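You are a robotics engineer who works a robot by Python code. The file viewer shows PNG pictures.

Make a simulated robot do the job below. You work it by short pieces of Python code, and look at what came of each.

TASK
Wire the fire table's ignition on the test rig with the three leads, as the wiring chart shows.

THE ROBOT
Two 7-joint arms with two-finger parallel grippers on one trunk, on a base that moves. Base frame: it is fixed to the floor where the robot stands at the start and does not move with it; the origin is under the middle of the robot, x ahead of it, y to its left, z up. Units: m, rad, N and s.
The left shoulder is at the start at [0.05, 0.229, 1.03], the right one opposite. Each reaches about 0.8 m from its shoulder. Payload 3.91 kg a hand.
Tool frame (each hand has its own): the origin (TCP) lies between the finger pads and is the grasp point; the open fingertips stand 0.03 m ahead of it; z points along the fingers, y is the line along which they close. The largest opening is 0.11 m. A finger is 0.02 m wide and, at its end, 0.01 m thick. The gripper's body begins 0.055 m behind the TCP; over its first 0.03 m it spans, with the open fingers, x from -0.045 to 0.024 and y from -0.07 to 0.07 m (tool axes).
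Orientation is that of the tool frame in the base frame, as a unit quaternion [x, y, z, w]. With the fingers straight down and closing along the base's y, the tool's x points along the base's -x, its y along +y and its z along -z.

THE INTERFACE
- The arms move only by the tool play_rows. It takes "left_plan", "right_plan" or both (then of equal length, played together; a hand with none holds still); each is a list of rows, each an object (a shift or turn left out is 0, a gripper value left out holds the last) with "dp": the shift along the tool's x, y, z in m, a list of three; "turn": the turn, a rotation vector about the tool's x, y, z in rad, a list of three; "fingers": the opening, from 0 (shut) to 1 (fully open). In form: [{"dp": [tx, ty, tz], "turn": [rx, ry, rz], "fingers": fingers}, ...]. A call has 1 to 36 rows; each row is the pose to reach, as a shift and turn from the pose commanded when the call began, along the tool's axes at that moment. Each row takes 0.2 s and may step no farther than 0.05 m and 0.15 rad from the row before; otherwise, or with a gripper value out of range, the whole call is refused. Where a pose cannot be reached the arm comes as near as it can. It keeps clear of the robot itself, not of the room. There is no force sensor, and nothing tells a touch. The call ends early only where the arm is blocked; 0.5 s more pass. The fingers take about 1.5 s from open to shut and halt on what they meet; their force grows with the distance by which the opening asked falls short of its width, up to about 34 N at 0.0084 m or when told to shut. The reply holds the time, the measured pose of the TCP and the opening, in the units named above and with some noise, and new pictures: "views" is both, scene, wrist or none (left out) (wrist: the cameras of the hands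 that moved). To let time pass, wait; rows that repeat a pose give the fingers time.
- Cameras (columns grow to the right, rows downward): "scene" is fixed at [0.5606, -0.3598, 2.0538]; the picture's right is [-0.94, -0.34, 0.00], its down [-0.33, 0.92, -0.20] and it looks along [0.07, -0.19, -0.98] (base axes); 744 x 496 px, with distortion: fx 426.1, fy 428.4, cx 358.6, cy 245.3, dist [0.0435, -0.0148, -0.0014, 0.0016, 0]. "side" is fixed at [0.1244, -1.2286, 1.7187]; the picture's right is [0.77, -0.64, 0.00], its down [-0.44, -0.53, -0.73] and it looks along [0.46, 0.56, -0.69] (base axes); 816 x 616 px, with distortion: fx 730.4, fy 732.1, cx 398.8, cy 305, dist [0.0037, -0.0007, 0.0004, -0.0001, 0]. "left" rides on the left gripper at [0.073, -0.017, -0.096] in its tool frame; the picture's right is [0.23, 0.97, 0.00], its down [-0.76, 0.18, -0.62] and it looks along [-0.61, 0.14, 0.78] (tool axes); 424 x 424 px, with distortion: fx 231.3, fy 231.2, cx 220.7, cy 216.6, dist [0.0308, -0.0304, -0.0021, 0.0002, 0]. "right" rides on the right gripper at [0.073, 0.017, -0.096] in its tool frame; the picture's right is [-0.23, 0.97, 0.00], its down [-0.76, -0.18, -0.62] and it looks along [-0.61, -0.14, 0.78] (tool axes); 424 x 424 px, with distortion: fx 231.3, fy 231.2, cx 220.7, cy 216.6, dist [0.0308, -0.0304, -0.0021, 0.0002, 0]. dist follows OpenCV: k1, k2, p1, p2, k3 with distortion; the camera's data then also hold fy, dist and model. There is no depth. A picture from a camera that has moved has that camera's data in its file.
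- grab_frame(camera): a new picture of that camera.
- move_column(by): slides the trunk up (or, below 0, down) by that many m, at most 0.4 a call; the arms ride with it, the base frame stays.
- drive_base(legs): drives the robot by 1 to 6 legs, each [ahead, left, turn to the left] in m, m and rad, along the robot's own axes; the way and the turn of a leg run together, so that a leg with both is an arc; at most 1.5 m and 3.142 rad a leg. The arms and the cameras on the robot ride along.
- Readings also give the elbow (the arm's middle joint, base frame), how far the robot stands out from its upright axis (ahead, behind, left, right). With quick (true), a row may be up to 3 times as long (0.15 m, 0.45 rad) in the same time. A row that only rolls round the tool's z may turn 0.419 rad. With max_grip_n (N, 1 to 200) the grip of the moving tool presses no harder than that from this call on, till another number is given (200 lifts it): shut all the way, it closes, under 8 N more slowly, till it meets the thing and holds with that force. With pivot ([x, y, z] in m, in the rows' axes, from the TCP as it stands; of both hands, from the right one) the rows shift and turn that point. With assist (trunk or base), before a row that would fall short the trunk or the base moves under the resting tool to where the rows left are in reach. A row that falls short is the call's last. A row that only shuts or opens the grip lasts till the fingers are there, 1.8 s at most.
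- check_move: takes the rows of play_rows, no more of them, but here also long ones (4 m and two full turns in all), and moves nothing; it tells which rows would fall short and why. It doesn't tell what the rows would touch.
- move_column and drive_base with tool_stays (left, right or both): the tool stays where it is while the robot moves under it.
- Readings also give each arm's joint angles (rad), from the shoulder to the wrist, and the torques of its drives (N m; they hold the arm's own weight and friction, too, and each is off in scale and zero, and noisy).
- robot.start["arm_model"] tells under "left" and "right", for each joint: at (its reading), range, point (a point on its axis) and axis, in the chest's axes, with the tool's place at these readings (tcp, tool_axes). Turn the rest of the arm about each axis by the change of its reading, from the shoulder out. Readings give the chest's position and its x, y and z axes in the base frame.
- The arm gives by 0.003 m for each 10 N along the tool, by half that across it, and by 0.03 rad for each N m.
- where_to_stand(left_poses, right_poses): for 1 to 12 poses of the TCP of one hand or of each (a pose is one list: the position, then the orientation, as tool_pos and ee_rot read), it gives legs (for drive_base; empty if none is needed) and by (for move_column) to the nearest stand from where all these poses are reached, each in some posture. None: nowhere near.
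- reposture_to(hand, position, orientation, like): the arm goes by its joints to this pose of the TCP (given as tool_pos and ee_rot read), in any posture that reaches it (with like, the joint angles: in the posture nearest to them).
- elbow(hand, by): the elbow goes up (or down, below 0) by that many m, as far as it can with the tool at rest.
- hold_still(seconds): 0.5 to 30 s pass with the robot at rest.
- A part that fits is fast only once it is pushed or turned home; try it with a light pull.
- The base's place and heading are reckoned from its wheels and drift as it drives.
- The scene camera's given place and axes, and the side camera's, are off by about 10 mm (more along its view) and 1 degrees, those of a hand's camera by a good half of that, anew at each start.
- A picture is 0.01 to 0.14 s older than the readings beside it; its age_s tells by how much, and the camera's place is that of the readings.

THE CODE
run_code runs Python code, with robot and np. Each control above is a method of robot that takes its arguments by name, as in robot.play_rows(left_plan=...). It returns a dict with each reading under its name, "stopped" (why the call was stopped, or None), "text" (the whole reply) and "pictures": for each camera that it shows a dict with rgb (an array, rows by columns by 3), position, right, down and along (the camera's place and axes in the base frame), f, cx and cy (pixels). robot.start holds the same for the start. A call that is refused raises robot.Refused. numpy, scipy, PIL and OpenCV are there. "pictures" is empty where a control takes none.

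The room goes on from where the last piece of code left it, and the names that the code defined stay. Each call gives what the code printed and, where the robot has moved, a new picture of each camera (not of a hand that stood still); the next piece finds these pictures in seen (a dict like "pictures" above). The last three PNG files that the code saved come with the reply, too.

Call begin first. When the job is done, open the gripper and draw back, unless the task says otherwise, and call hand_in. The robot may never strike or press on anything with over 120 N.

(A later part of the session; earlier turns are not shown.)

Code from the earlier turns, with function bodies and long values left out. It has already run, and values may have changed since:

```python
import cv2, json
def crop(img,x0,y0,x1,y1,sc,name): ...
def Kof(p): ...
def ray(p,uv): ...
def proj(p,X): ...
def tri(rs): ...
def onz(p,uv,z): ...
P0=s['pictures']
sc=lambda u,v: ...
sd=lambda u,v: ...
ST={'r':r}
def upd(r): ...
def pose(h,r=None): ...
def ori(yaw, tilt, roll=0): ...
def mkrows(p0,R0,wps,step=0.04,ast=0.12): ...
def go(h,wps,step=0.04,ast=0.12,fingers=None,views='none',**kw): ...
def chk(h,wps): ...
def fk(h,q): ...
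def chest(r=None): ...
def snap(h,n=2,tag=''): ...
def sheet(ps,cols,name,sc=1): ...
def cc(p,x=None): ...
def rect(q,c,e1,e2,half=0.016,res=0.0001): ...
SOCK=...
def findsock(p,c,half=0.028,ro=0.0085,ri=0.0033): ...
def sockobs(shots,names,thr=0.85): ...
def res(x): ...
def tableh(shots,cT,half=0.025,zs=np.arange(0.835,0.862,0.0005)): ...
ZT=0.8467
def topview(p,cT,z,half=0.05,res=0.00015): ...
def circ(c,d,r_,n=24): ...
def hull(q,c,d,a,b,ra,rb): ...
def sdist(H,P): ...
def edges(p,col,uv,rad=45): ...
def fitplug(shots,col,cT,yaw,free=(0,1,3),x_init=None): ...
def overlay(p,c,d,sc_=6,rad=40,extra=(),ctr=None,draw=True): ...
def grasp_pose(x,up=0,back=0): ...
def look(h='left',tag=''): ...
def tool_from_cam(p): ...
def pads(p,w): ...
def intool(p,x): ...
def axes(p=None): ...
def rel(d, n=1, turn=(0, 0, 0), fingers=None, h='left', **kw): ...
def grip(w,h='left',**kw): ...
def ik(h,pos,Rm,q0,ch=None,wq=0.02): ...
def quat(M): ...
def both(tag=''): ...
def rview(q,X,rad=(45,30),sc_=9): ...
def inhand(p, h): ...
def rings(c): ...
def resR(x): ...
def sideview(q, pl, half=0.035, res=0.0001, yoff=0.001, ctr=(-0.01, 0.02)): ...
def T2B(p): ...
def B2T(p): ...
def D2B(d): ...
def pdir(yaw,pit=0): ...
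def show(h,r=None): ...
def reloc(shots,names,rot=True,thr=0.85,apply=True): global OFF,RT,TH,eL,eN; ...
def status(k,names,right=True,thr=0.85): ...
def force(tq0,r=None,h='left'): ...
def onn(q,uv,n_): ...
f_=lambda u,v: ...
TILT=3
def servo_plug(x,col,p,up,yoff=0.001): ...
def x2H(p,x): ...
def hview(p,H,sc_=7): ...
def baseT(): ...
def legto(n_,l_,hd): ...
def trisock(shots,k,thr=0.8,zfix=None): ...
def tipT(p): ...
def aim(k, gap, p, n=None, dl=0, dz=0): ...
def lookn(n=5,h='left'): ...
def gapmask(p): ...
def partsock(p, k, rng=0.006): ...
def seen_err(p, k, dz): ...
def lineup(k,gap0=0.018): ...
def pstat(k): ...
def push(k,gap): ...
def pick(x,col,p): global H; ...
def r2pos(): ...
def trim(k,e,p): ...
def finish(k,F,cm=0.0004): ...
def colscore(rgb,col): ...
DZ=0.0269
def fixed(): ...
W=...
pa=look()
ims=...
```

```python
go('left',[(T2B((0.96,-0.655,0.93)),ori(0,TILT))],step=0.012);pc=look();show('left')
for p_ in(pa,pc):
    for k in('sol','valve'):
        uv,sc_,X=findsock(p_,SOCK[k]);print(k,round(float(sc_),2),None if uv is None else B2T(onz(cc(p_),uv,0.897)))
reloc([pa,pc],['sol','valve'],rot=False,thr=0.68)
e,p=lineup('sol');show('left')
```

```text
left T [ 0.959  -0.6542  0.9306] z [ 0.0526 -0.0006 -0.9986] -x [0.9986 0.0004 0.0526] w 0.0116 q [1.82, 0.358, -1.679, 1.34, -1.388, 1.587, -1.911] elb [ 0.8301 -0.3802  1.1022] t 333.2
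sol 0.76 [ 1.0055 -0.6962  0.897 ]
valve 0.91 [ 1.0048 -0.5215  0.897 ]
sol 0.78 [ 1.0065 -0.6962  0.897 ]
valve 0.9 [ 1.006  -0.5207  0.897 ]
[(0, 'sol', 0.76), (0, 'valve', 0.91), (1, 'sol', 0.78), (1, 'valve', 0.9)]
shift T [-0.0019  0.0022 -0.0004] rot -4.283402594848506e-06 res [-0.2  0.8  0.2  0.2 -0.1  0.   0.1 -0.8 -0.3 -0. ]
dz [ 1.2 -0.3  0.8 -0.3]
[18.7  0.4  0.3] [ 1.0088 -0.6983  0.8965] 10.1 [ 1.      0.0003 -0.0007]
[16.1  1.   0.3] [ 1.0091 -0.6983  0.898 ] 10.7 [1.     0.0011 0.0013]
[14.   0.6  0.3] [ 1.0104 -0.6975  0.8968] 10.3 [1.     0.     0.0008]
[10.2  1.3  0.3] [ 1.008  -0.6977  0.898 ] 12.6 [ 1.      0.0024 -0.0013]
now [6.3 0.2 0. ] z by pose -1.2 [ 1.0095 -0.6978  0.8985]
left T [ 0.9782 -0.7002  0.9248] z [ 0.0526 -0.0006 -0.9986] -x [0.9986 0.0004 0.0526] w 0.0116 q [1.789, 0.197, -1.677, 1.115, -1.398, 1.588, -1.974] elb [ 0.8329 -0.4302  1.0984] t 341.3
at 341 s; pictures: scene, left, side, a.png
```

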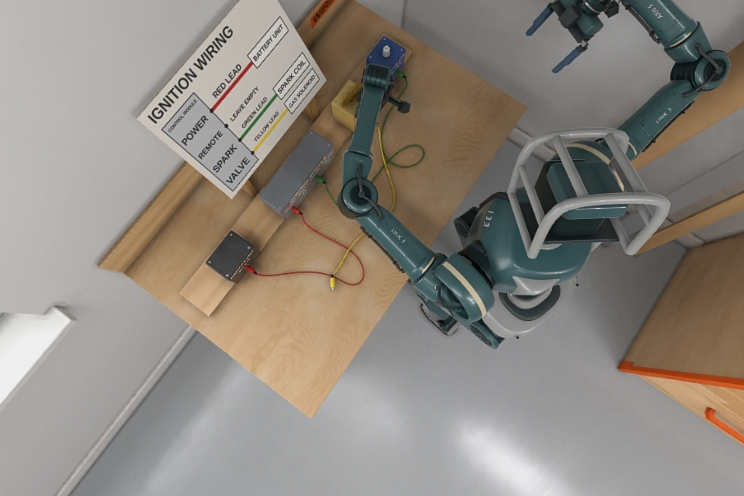

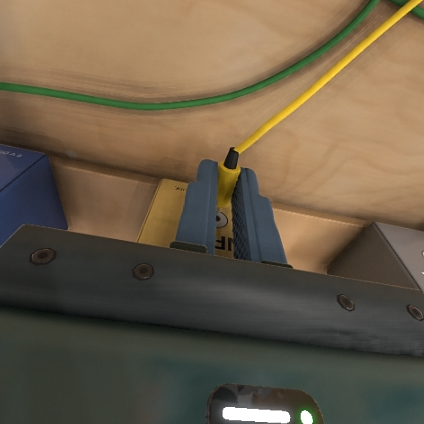

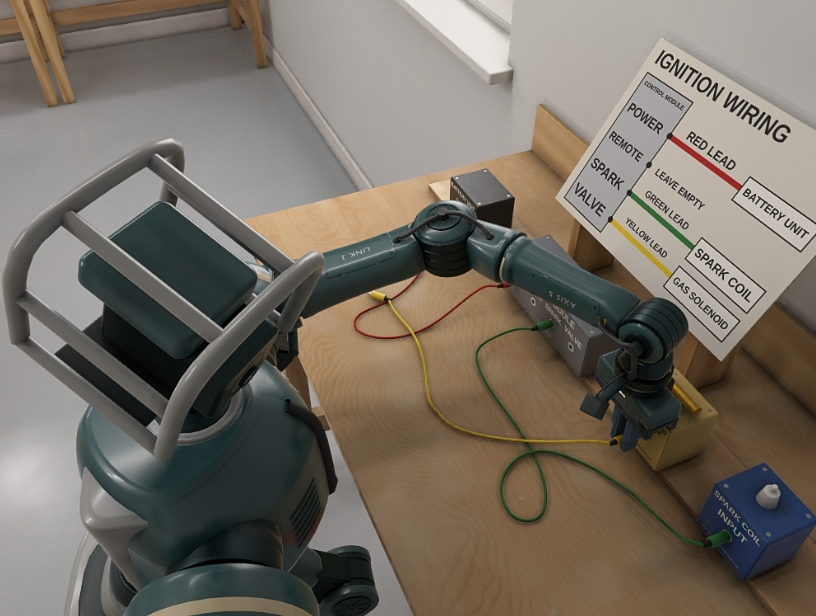

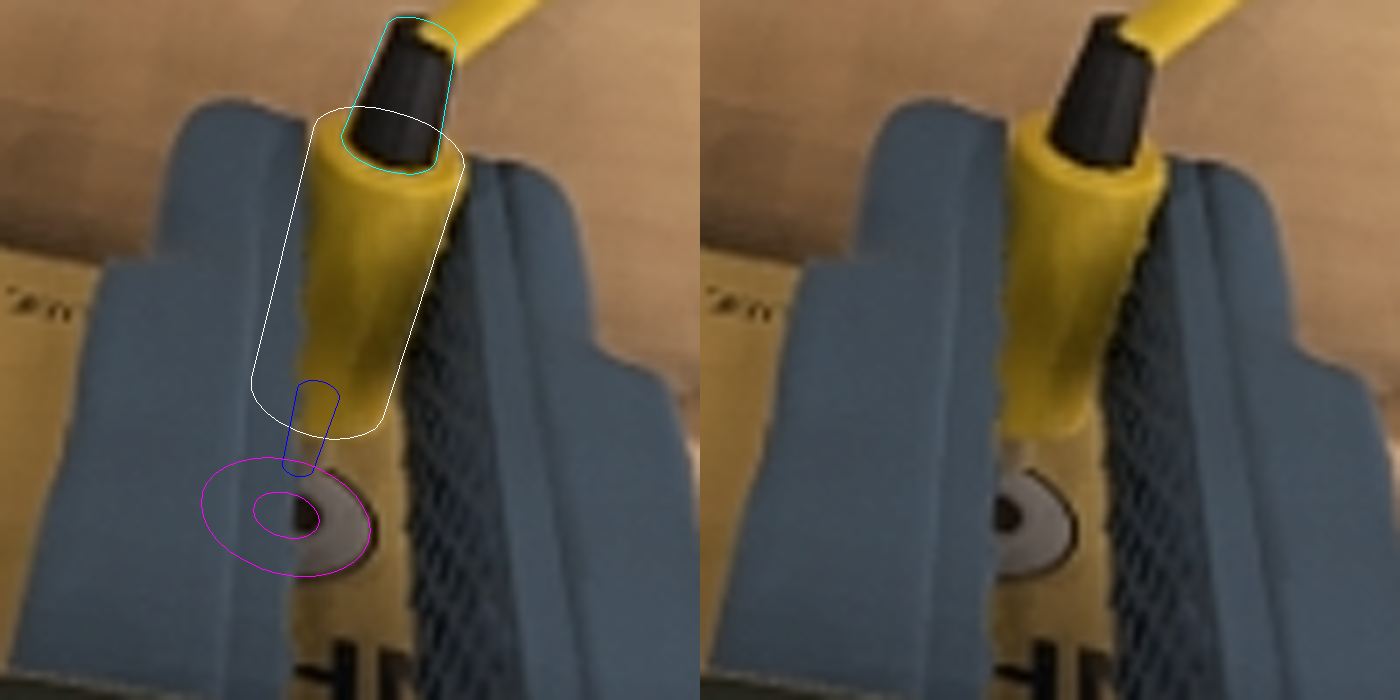

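```python
tq0=np.array(ST['r']['left_joint torques'])
dep,F=push('sol',e[0])
```

```text
depth -0.9 lat/z [ 0.3 -0.3] F [2.3 1.3 3.1] w 0.0116
depth 3.1 lat/z [-0.6 -0.6] F [ 4.6 -1.4  2.4] w 0.0116
depth 3.4 lat/z [0.6 0.1] F [ 7.2 -1.7  2.4] w 0.0116
depth 4.4 lat/z [0.  0.6] F [10.4 -1.9  2.3] w 0.0116
depth 8.2 lat/z [1.2 0.9] F [ 8.9 -0.3  1.1] w 0.0116
depth 8.8 lat/z [ 0.4 -0.1] F [10.6 -0.5  2.6] w 0.0116
depth 9.0 lat/z [-1.  -1.1] F [16.9 -2.2  2.6] w 0.0116
depth 9.0 lat/z [ 0.4 -0.5] F [22.9 -4.8  2.7] w 0.0116
at 351 s; pictures: scene, left, side, a.png
```

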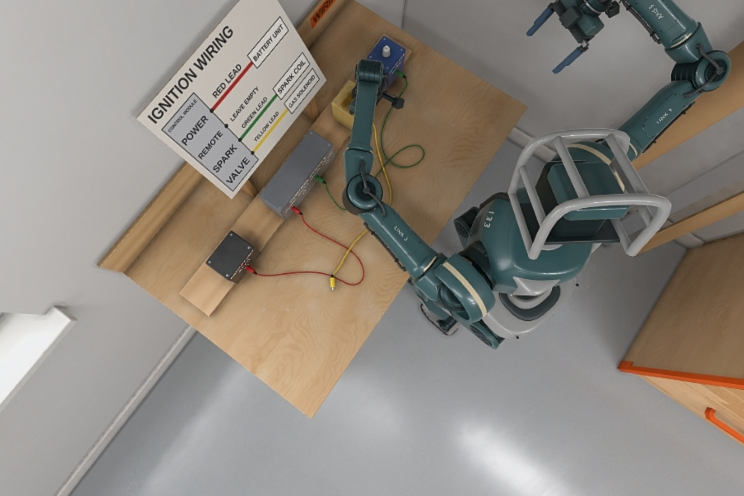

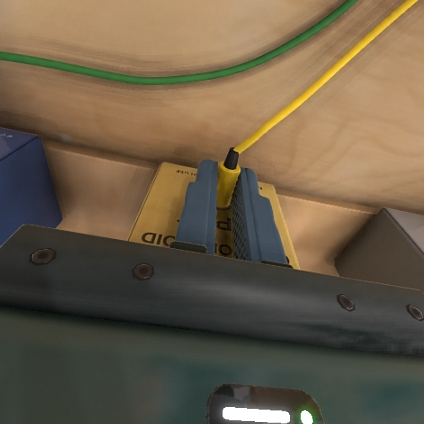

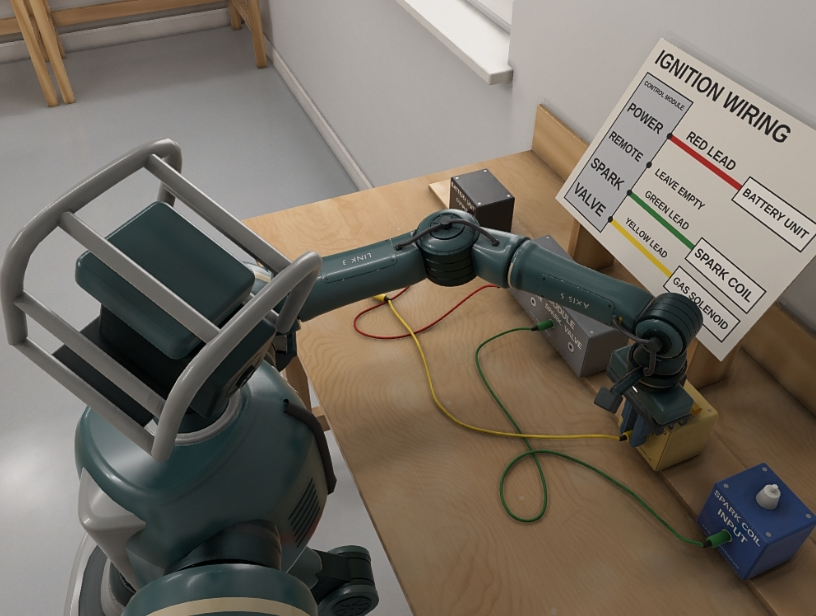

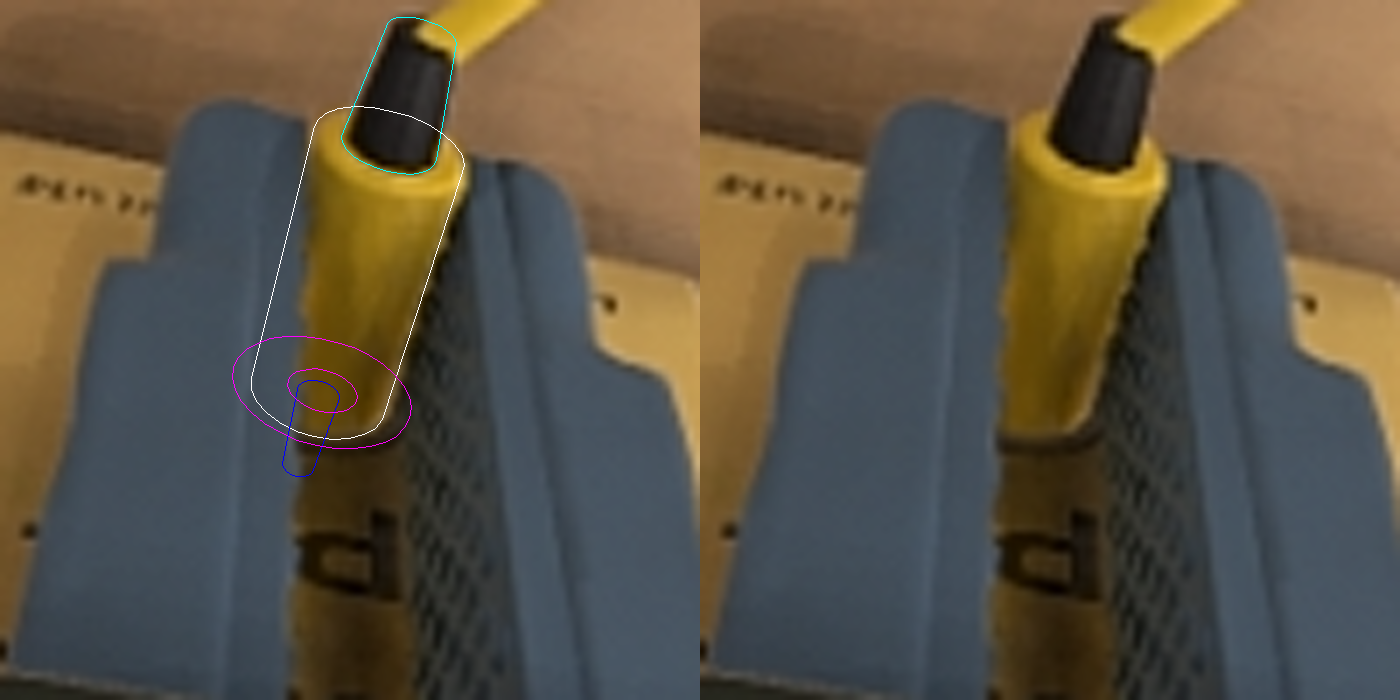

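```python
finish('sol',F,0.00044);show('left')
c2=B2T(onz(P0['scene'],(332.5,283),0.853))[:2]+[0.009,0.003];t2=B2T(onz(P0['scene'],(331.5,290),0.853))[:2]+[0.009,0.003];print(c2,t2,np.degrees(np.arctan2(*(t2-c2)[::-1])))
y2=np.array([c2[0],c2[1],0,np.radians(115)])
W=[(T2B((0.93,-0.68,1.0)),ori(0,TILT)),(T2B((0.86,-0.40,0.97)),ori(70,TILT)),grasp_pose(y2,0.045)]
print(chk('left',W+[grasp_pose(y2,0)])['text'])
```

```text
depth 8.2 lat/z [-0.2  0.2] F [2.5 1.  1. ] w 0.0116
depth 8.8 lat/z [-0.9  0.2] F [-3.7  0.8  2.5] w 0.0116
depth 9.9 lat/z [0.1 0.2] F [ 9.8 -1.1  2.2] w 0.0116
depth 9.3 lat/z [0.1 0.7] F [2.4 1.1 2.7] w 0.0116
left T [ 0.9884 -0.6998  0.9659] z [ 0.054   0.0036 -0.9985] -x [ 0.9985 -0.004   0.054 ] w 0.0276 q [1.841, 0.154, -1.646, 0.998, -1.379, 1.665, -2.042] elb [ 0.8291 -0.444   1.1143] t 359.0
[ 0.7935 -0.2538] [ 0.784  -0.2364] 118.75993054883892
every row is in reach
at 359 s; pictures: scene, left, side, a.png
```

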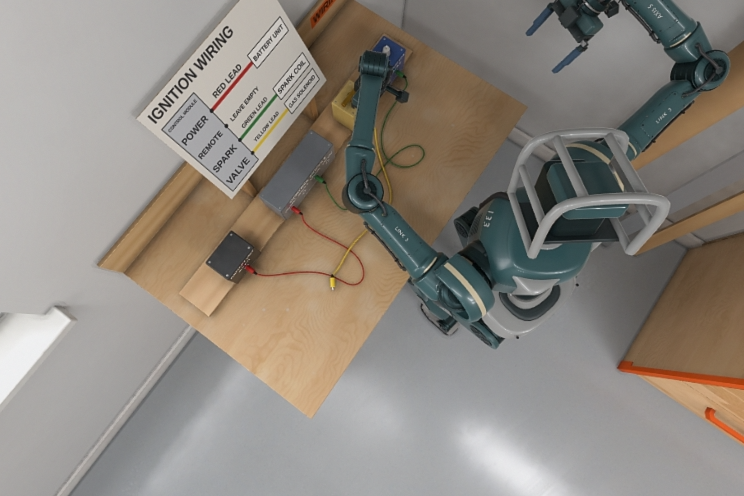

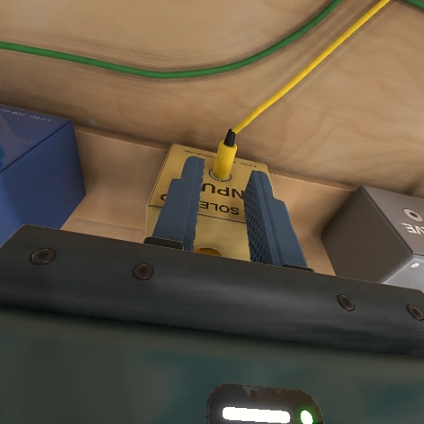

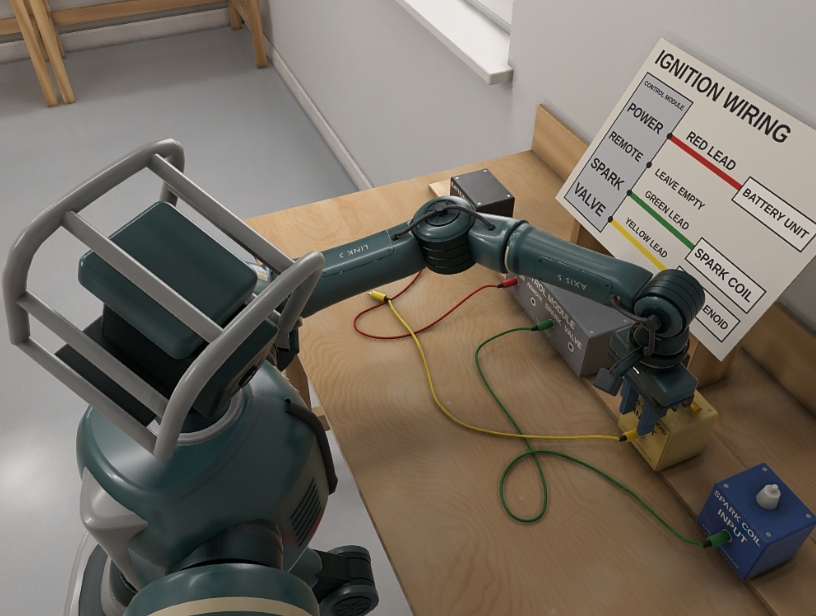

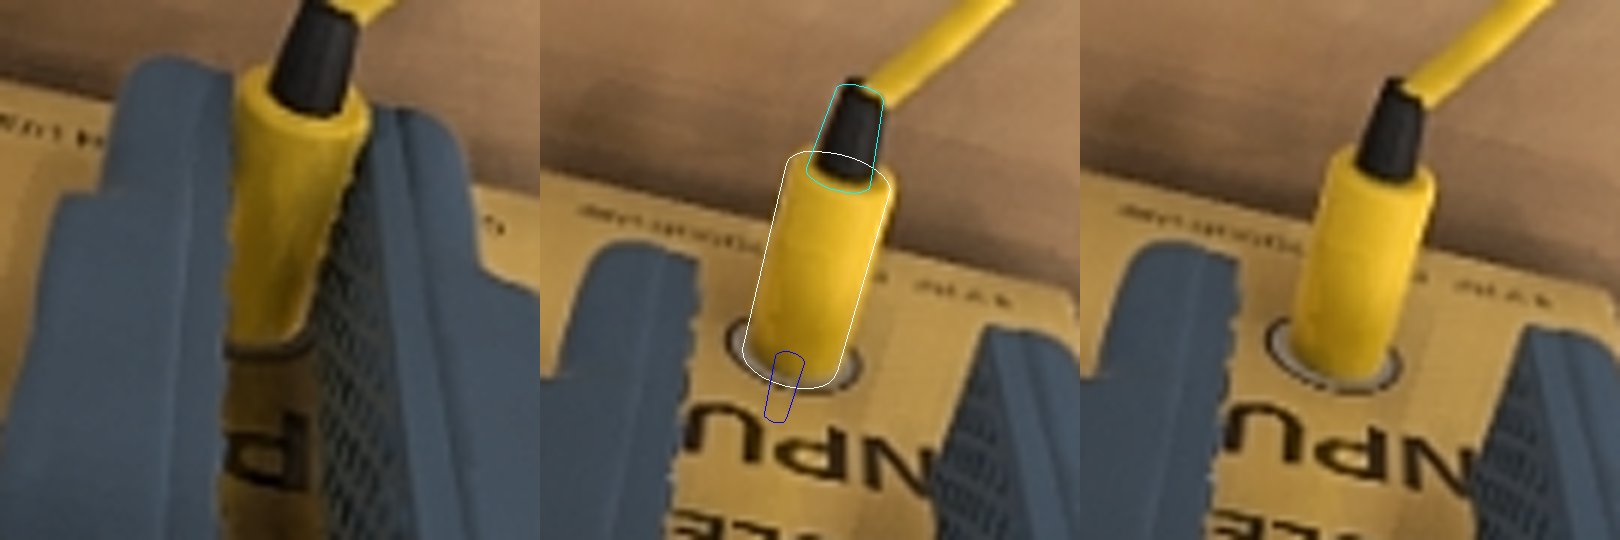

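```python
go('left',W[:2]);show('left');go('left',W[2:]);p=look();show('left')
sheet([topview(p,y2[:2],ZT+0.0064,0.04,0.0001)],1,'a.png')
```

```text
left T [ 0.8595 -0.3998  0.9674] z [ 0.017   0.0461 -0.9988] -x [0.3378 0.9399 0.0492] w 0.0276 q [2.066, 1.203, -1.714, 2.063, -1.297, 1.801, -0.791] elb [ 0.7148 -0.1524  1.0967] t 362.0
left T [ 0.7945 -0.256   0.9275] z [-0.0279  0.0499 -0.9984] -x [-0.4231  0.9043  0.057 ] w 0.0276 q [2.066, 1.749, -1.688, 2.21, -1.431, 1.974, -0.391] elb [ 0.5798 -0.0881  1.0104] t 364.3
at 364 s; pictures: scene, left, side, a.png
```

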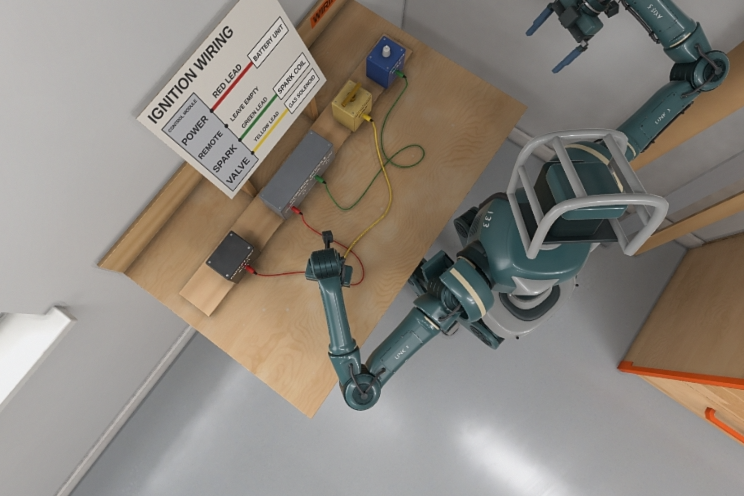

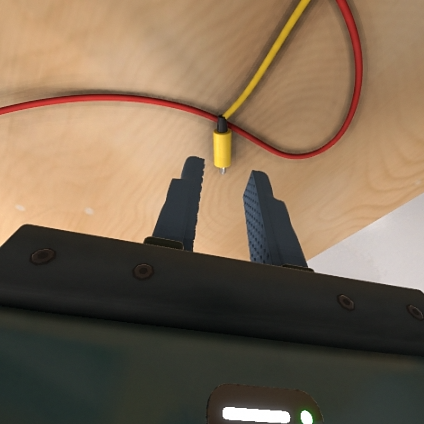

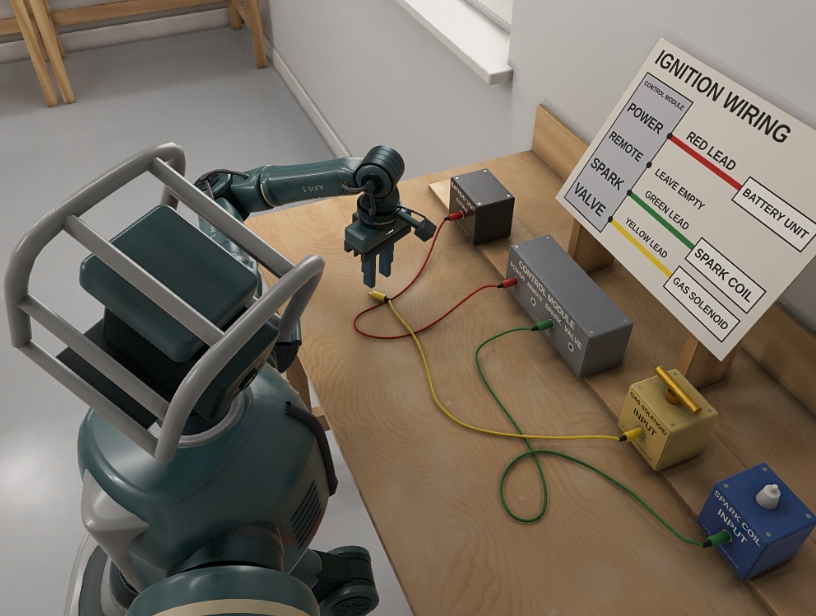

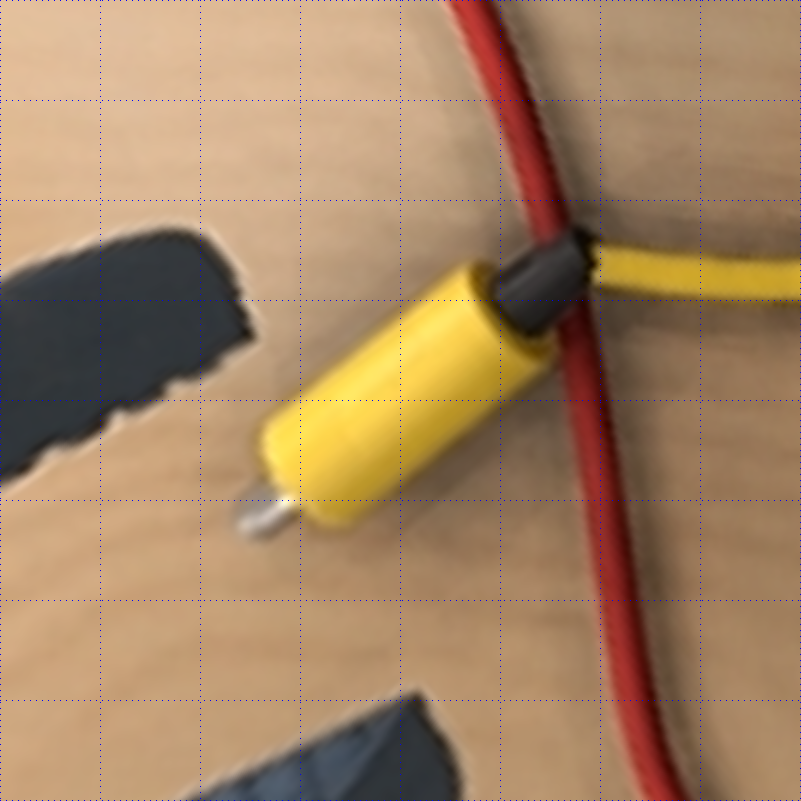

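```python
y2,e,n_=fitplug([p],'yellow',(0.794,-0.2548),np.radians(128));print(y2,e,n_,intool(p,y2))
grip(0.023)
AL=-0.011;zs=[];down=0;x=y2
for up in(0.012,0.005,0.0003):
    v,a_=intool(p,x)
    if up<0.012: zs.append(-v[2]+down)
    hgt=(np.mean(zs)-down) if zs else -v[2]
    dz=hgt-DZ-up;d=np.array([v[0]-AL,v[1]-0.001,-dz]);down+=dz
    rel(d,max(3,int(np.linalg.norm(d)/0.008)+1),turn=(0,0,np.radians(a_)),pivot=(v[0],v[1],0));p=look()
    x,e,n_=fitplug([p],'yellow',x[:2],x[3]);print('fit',x[:4],round(e,2),n_,intool(p,x),ST['r']['left_joint torques'])
show('left');sheet([overlay(p,T2B(x[:3]),pdir(x[3]),6,60)],1,'a.png')
```

```text
[ 0.7945 -0.2551  0.8531  2.2417  0.      0.026   0.0064] 0.31844883573460425 [107] (array([ 0.0002, -0.0015, -0.0726]), np.float64(13.376917680415705))
fit [ 0.7944 -0.2557  0.8531  2.2298] 0.6 [124] (array([-0.0101,  0.0034, -0.0399]), np.float64(-0.5909189713822541)) [3.23, -4.95, 5.1, -0.67, 0.03, 0.03, -0.01]
fit [ 0.7943 -0.2555  0.8531  2.2049] 0.53 [116] (array([-0.0101,  0.001 , -0.0328]), np.float64(-1.4629902936720398)) [3.19, -4.43, 5.11, -0.65, 0.02, 0.02, 0.01]
fit [ 0.7933 -0.2564  0.8531  2.204 ] 0.55 [115] (array([-0.0112,  0.001 , -0.0276]), np.float64(-0.363451202851635)) [3.28, -4.08, 5.08, -0.54, 0.01, 0.03, 0.01]
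left T [ 0.7881 -0.2461  0.8802] z [-0.0308  0.0462 -0.9985] -x [-0.5953  0.8016  0.0555] w 0.0225 q [1.972, 1.836, -1.752, 2.246, -1.539, 1.848, -0.255] elb [ 0.5562 -0.0858  1.003 ] t 369.3
at 369 s; pictures: scene, left, side, a.png
```

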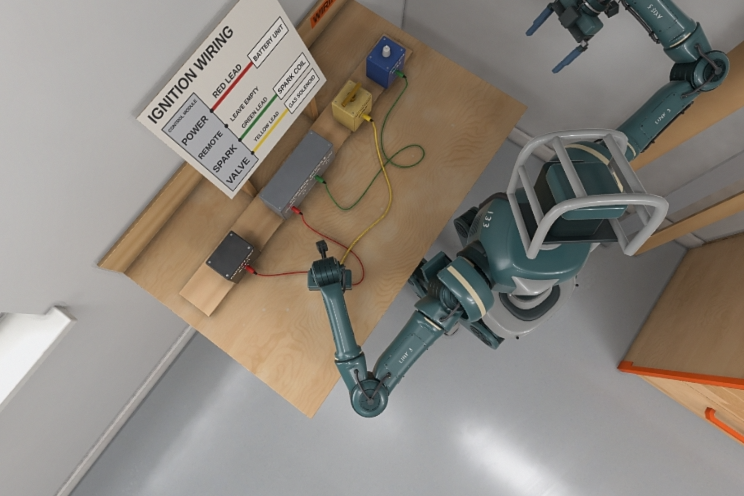

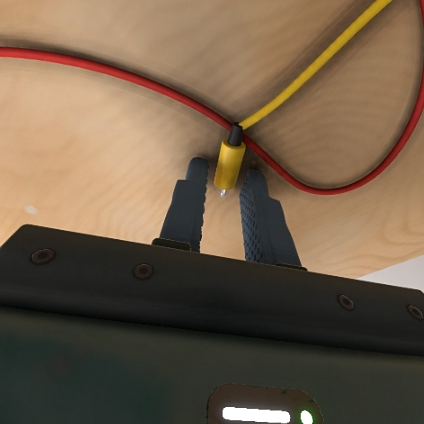

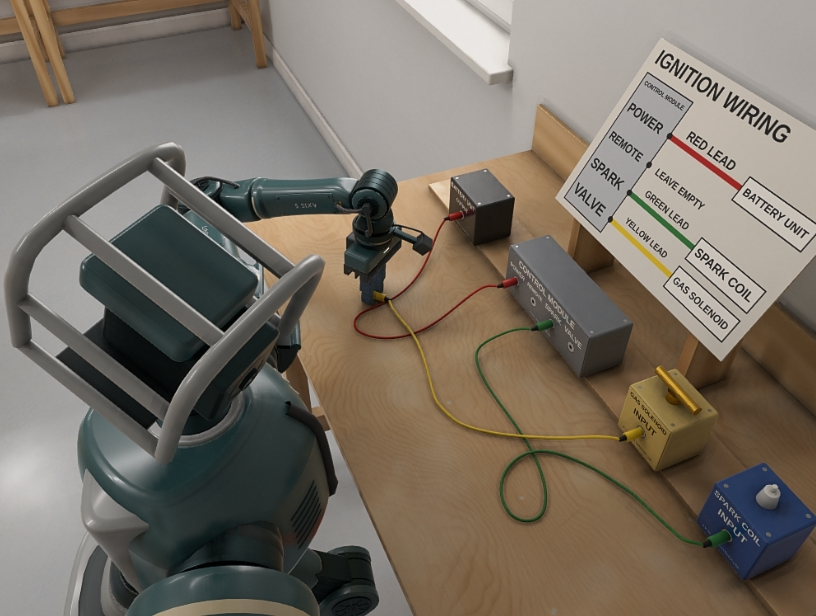

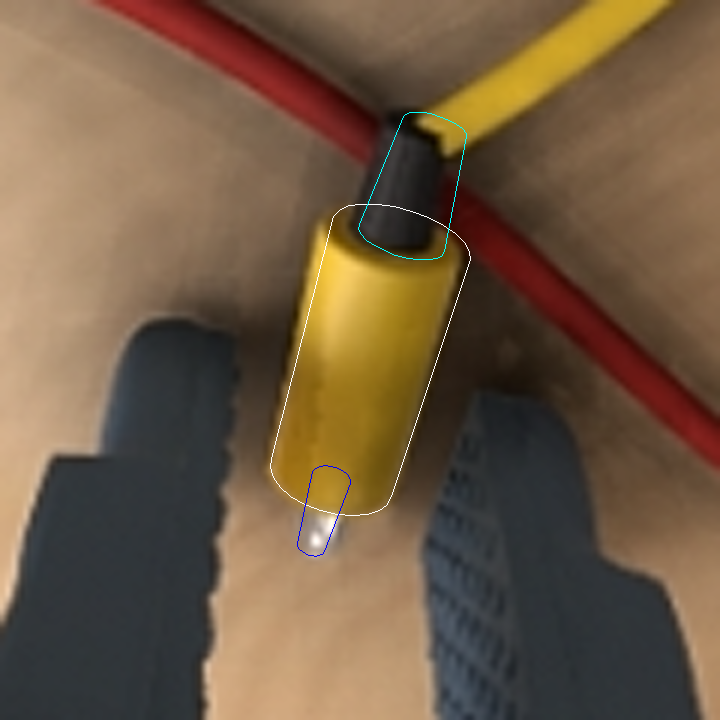

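```python
rel((-0.0065,-0.0002,0),3,turn=(0,0,np.radians(2.5)),pivot=(-0.011,0.001,0));p=look();x,e,n_=fitplug([p],'yellow',x[:2],x[3]);print('fit',x[:4],round(e,2),n_,intool(p,x));zs2=[-intool(p,x)[0][2]]
t0=overlay(p,T2B(x[:3]),pdir(x[3]),6,50)
rel((-0.0068,0,0),4);p=look();x,e,n_=fitplug([p],'yellow',x[:2],x[3]);print('fit',x[:4],round(e,2),n_,intool(p,x),ST['r']['left_joint torques']);zs2.append(-intool(p,x)[0][2])
print(np.array(zs)-down,zs2)
sheet([t0,overlay(p,T2B(x[:3]),pdir(x[3]),6,50)],2,'a.png')
```

```text
fit [ 0.7945 -0.2556  0.8531  2.2063] 0.52 [123] (array([-0.0051,  0.0008, -0.0268]), np.float64(-2.4535704345985954))
fit [ 0.7943 -0.2558  0.8531  2.2189] 0.43 [134] (array([ 0.002 ,  0.0008, -0.0272]), np.float64(-1.6559228338172458)) [3.49, -3.92, 5.18, -0.48, 0.02, -0.01, 0.0]
[0.0268 0.0276] [np.float64(0.026827389578150028), np.float64(0.02717957643516043)]
at 372 s; pictures: scene, left, side, a.png
```

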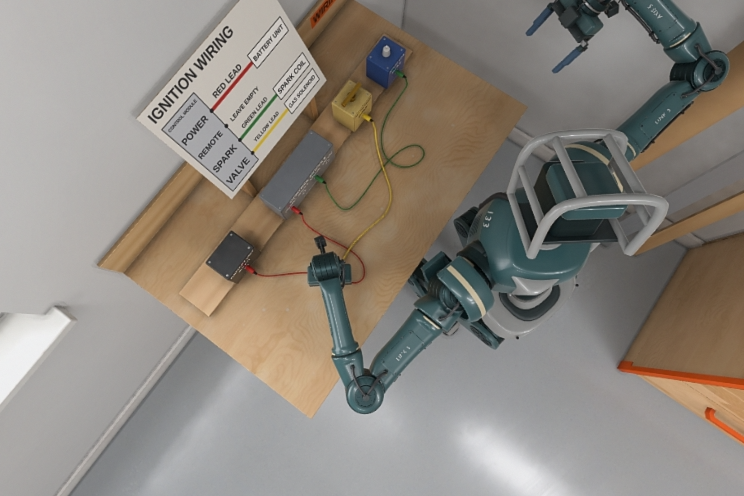

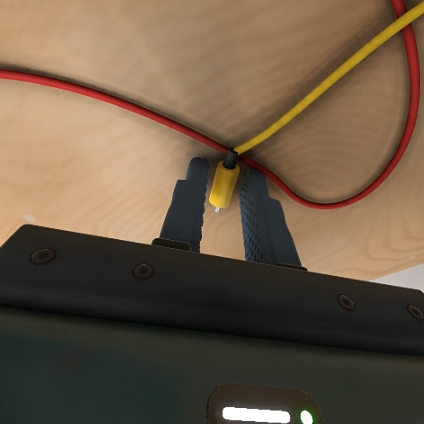

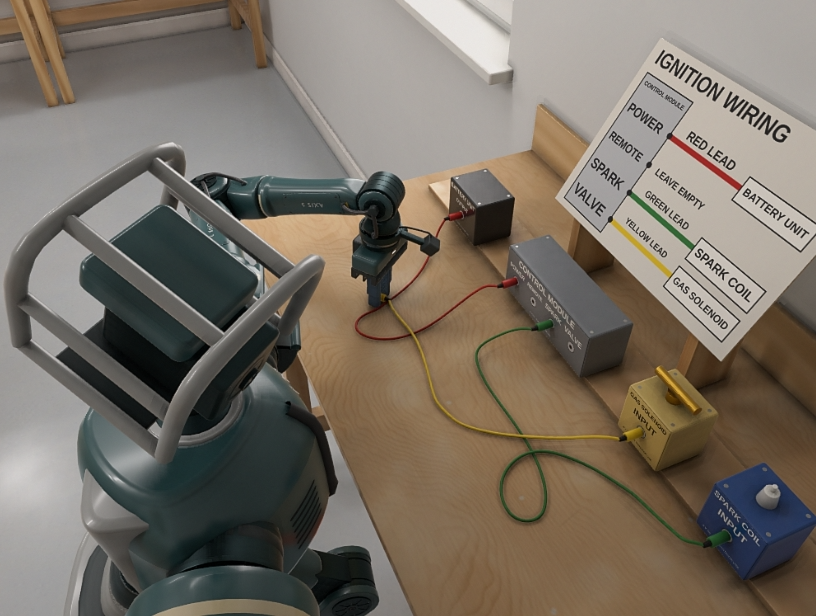

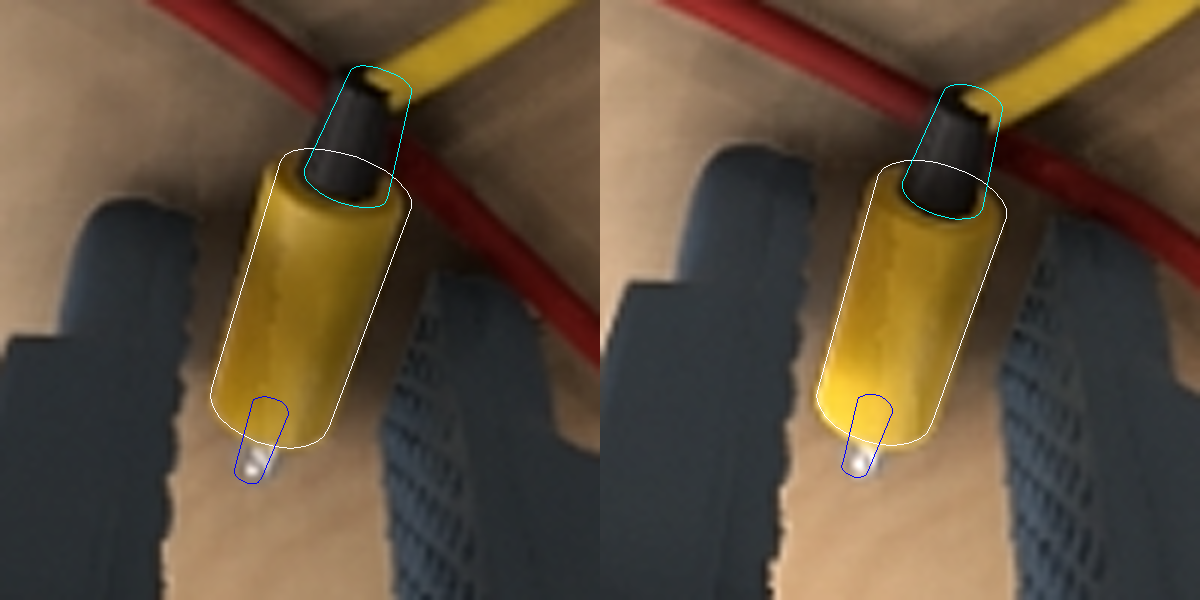

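```python
H=x2H(p,x);H[1]=0.001;H[2]=0.0272;H[0]-=0.0004;print(H);t0=hview(p,H)
grip(0);p=look();t1=hview(p,H);print(ST['r']['left_joint torques'],ST['r']['left_gripper_width'])
rel((0,0,0.035),5);p=look();t2=hview(p,H);show('left')
sheet([t0[0],t1[0],t2[0]],3,'a.png')
```

```text
[-0.001   0.001   0.0272 -0.0511  0.    ]
[3.39, -4.39, 5.22, -0.54, 0.02, 0.01, 0.01] 0.0117
left T [ 0.7976 -0.2565  0.9148] z [-0.0286  0.0425 -0.9987] -x [-0.6275  0.777   0.051 ] w 0.0117 q [1.995, 1.759, -1.665, 2.21, -1.449, 1.923, -0.164] elb [ 0.5768 -0.0883  1.0142] t 375.5
at 376 s; pictures: scene, left, side, a.png
```

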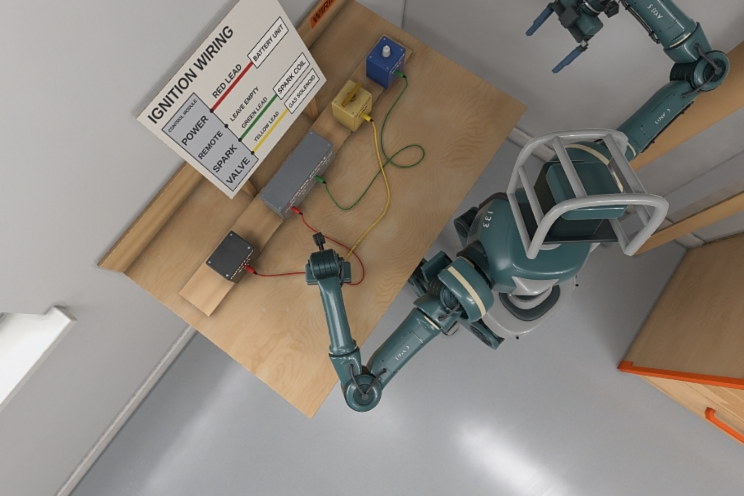

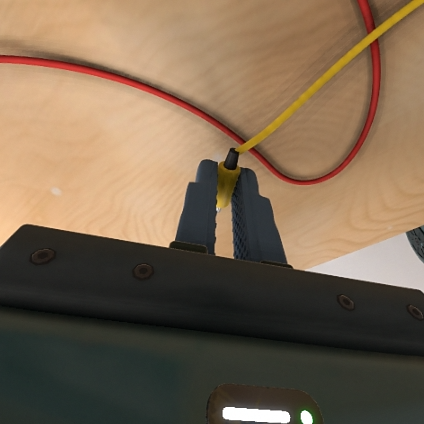

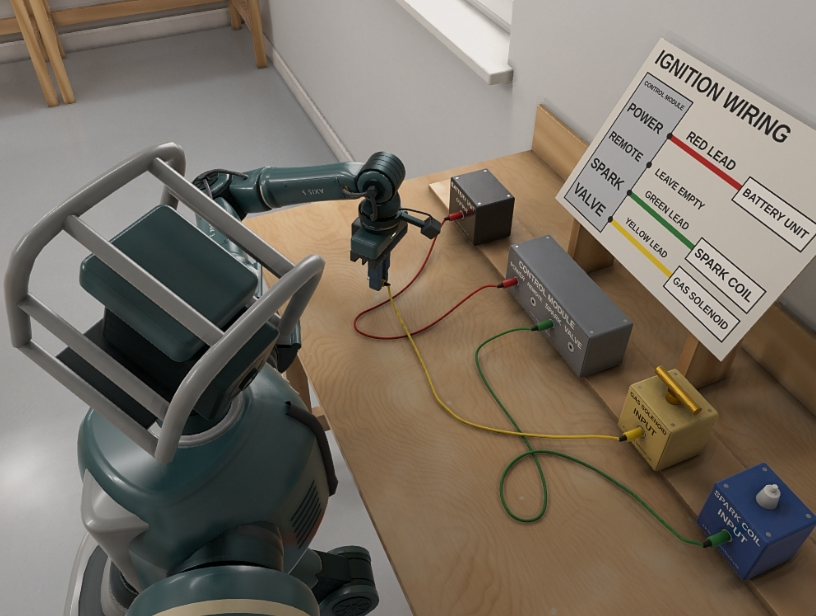

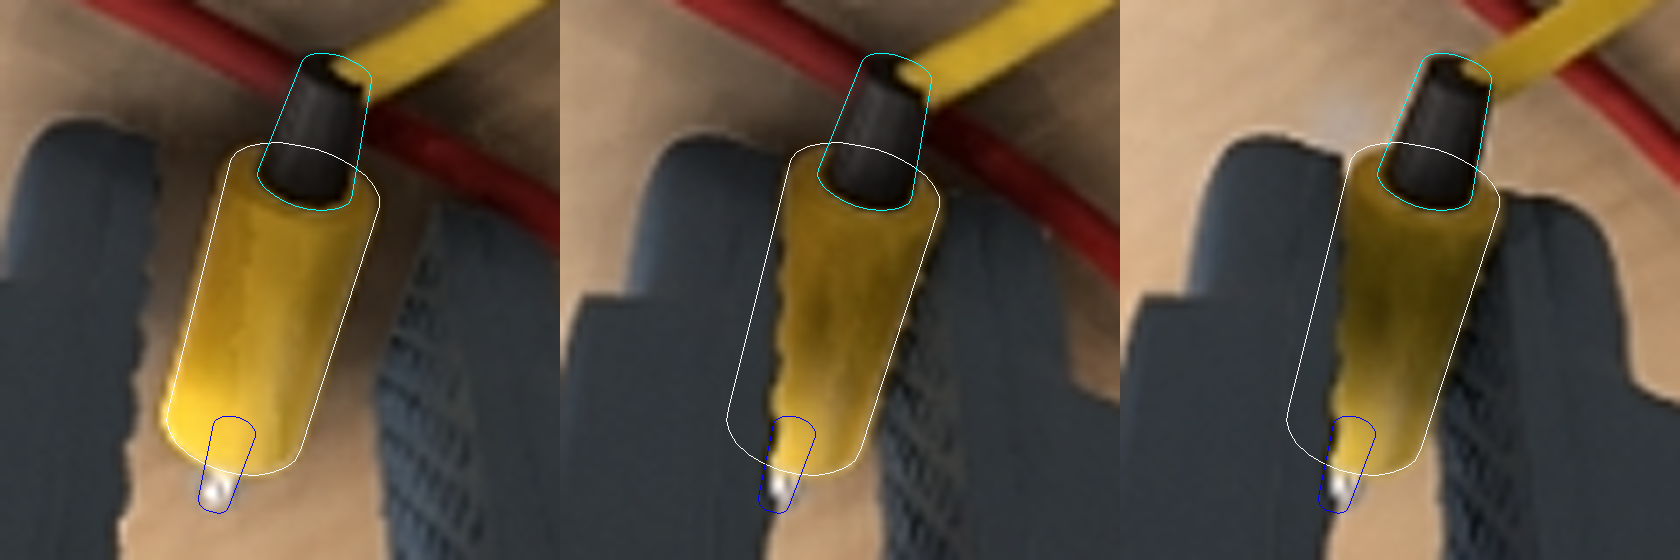

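```python
go('left',[(T2B((0.83,-0.31,0.945)),ori(95,TILT)),(T2B((0.88,-0.40,0.96)),ori(45,TILT))],step=0.02,ast=0.07);show('left')
go('left',[(T2B((0.93,-0.523,0.96)),ori(0,TILT)),(T2B((0.95,-0.523,0.93)),ori(0,TILT))],step=0.015,ast=0.07);show('left')
e,p=lineup('valve');e,p=trim('valve',e,p);show('left')
```

```text
left T [ 0.8794 -0.4     0.9595] z [ 0.0311  0.0417 -0.9986] -x [0.7053 0.7071 0.0515] w 0.0117 q [2.03, 1.182, -1.7, 2.0, -1.337, 1.787, -1.271] elb [ 0.7193 -0.1556  1.0836] t 380.3
left T [ 0.9494 -0.523   0.9322] z [ 0.0492 -0.005  -0.9988] -x [0.9988 0.0045 0.0492] w 0.0117 q [1.855, 0.775, -1.669, 1.677, -1.403, 1.627, -1.984] elb [ 0.8004 -0.258   1.092 ] t 383.7
dz [ 0.9 -0.8 -0.6 -0.5]
[21.8  0.7 -0.3] [ 1.0096 -0.5216  0.8957] 6.4 [ 1.      0.0034 -0.0001]
[17.4  0.3 -0.3] [ 1.0083 -0.521   0.8975] 6.8 [ 1.      0.0039 -0.0005]
[14.9  0.3 -0.3] [ 1.0096 -0.5214  0.8972] 5.9 [1.     0.0047 0.    ]
[12.5  0.6 -0.3] [ 1.0082 -0.5217  0.8971] 6.0 [ 1.      0.0053 -0.0011]
now [ 5.  -0.3  0. ] z by pose -0.0 [ 1.0099 -0.5228  0.8969]
left T [ 0.9789 -0.5232  0.9245] z [ 0.0512 -0.0048 -0.9987] -x [0.9987 0.0025 0.0512] w 0.0117 q [1.826, 0.731, -1.672, 1.548, -1.426, 1.616, -2.068] elb [ 0.8086 -0.2707  1.0876] t 390.0
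at 390 s; pictures: scene, left, side, a.png
```

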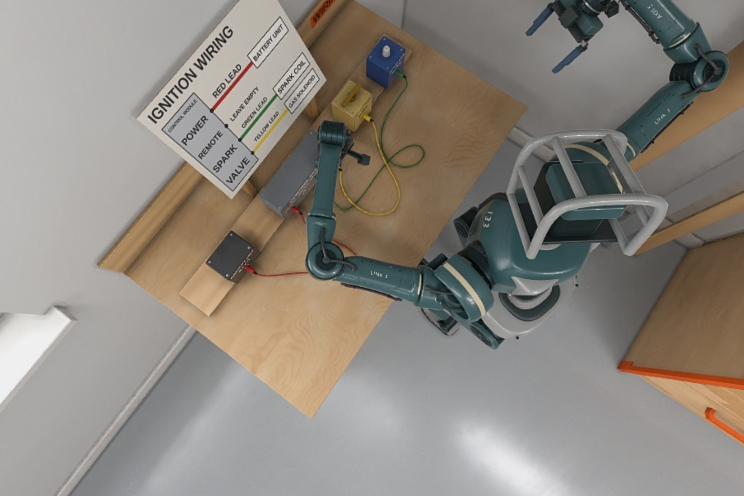

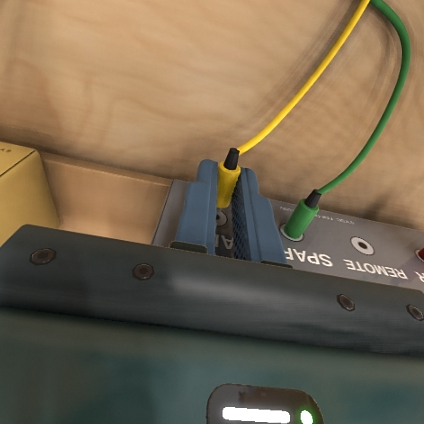

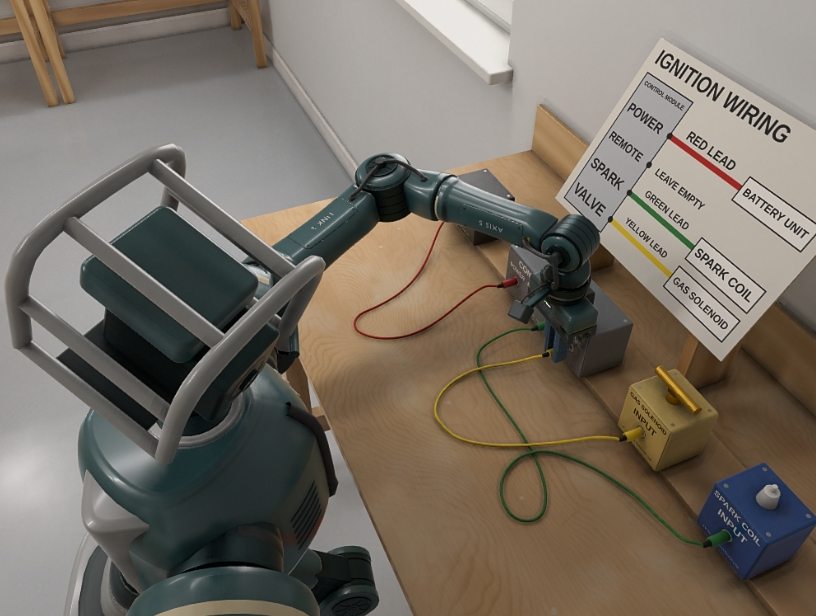

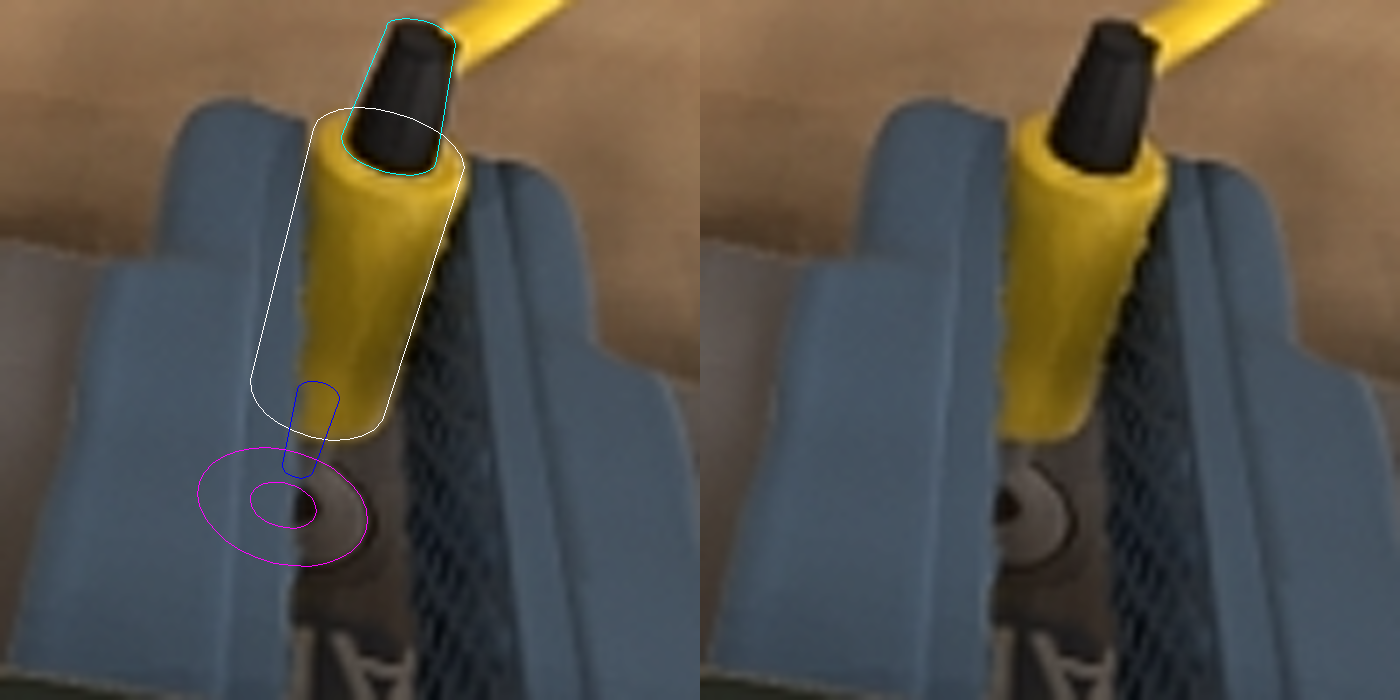

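```python
tq0=np.array(ST['r']['left_joint torques'])
dep,F=push('valve',e[0])
```

```text
depth -0.7 lat/z [-1.7 -1. ] F [ 1.7  0.5 -1.2] w 0.0117
depth 1.5 lat/z [-0.6 -0.7] F [ 4.5 -1.  -0.7] w 0.0117
depth 2.9 lat/z [-0.4  0.2] F [ 7.5 -0.3 -0.9] w 0.0117
depth 4.2 lat/z [-0.3 -0.6] F [11.1 -1.4 -2.5] w 0.0117
depth 7.6 lat/z [-0.9  0.2] F [ 8.6 -1.3 -2.1] w 0.0117
depth 7.9 lat/z [-2.1  0.6] F [12.4 -1.2 -2.4] w 0.0117
depth 7.8 lat/z [-1.6 -0.4] F [19.7 -2.6 -2.4] w 0.0117
at 398 s; pictures: scene, left, side, a.png
```

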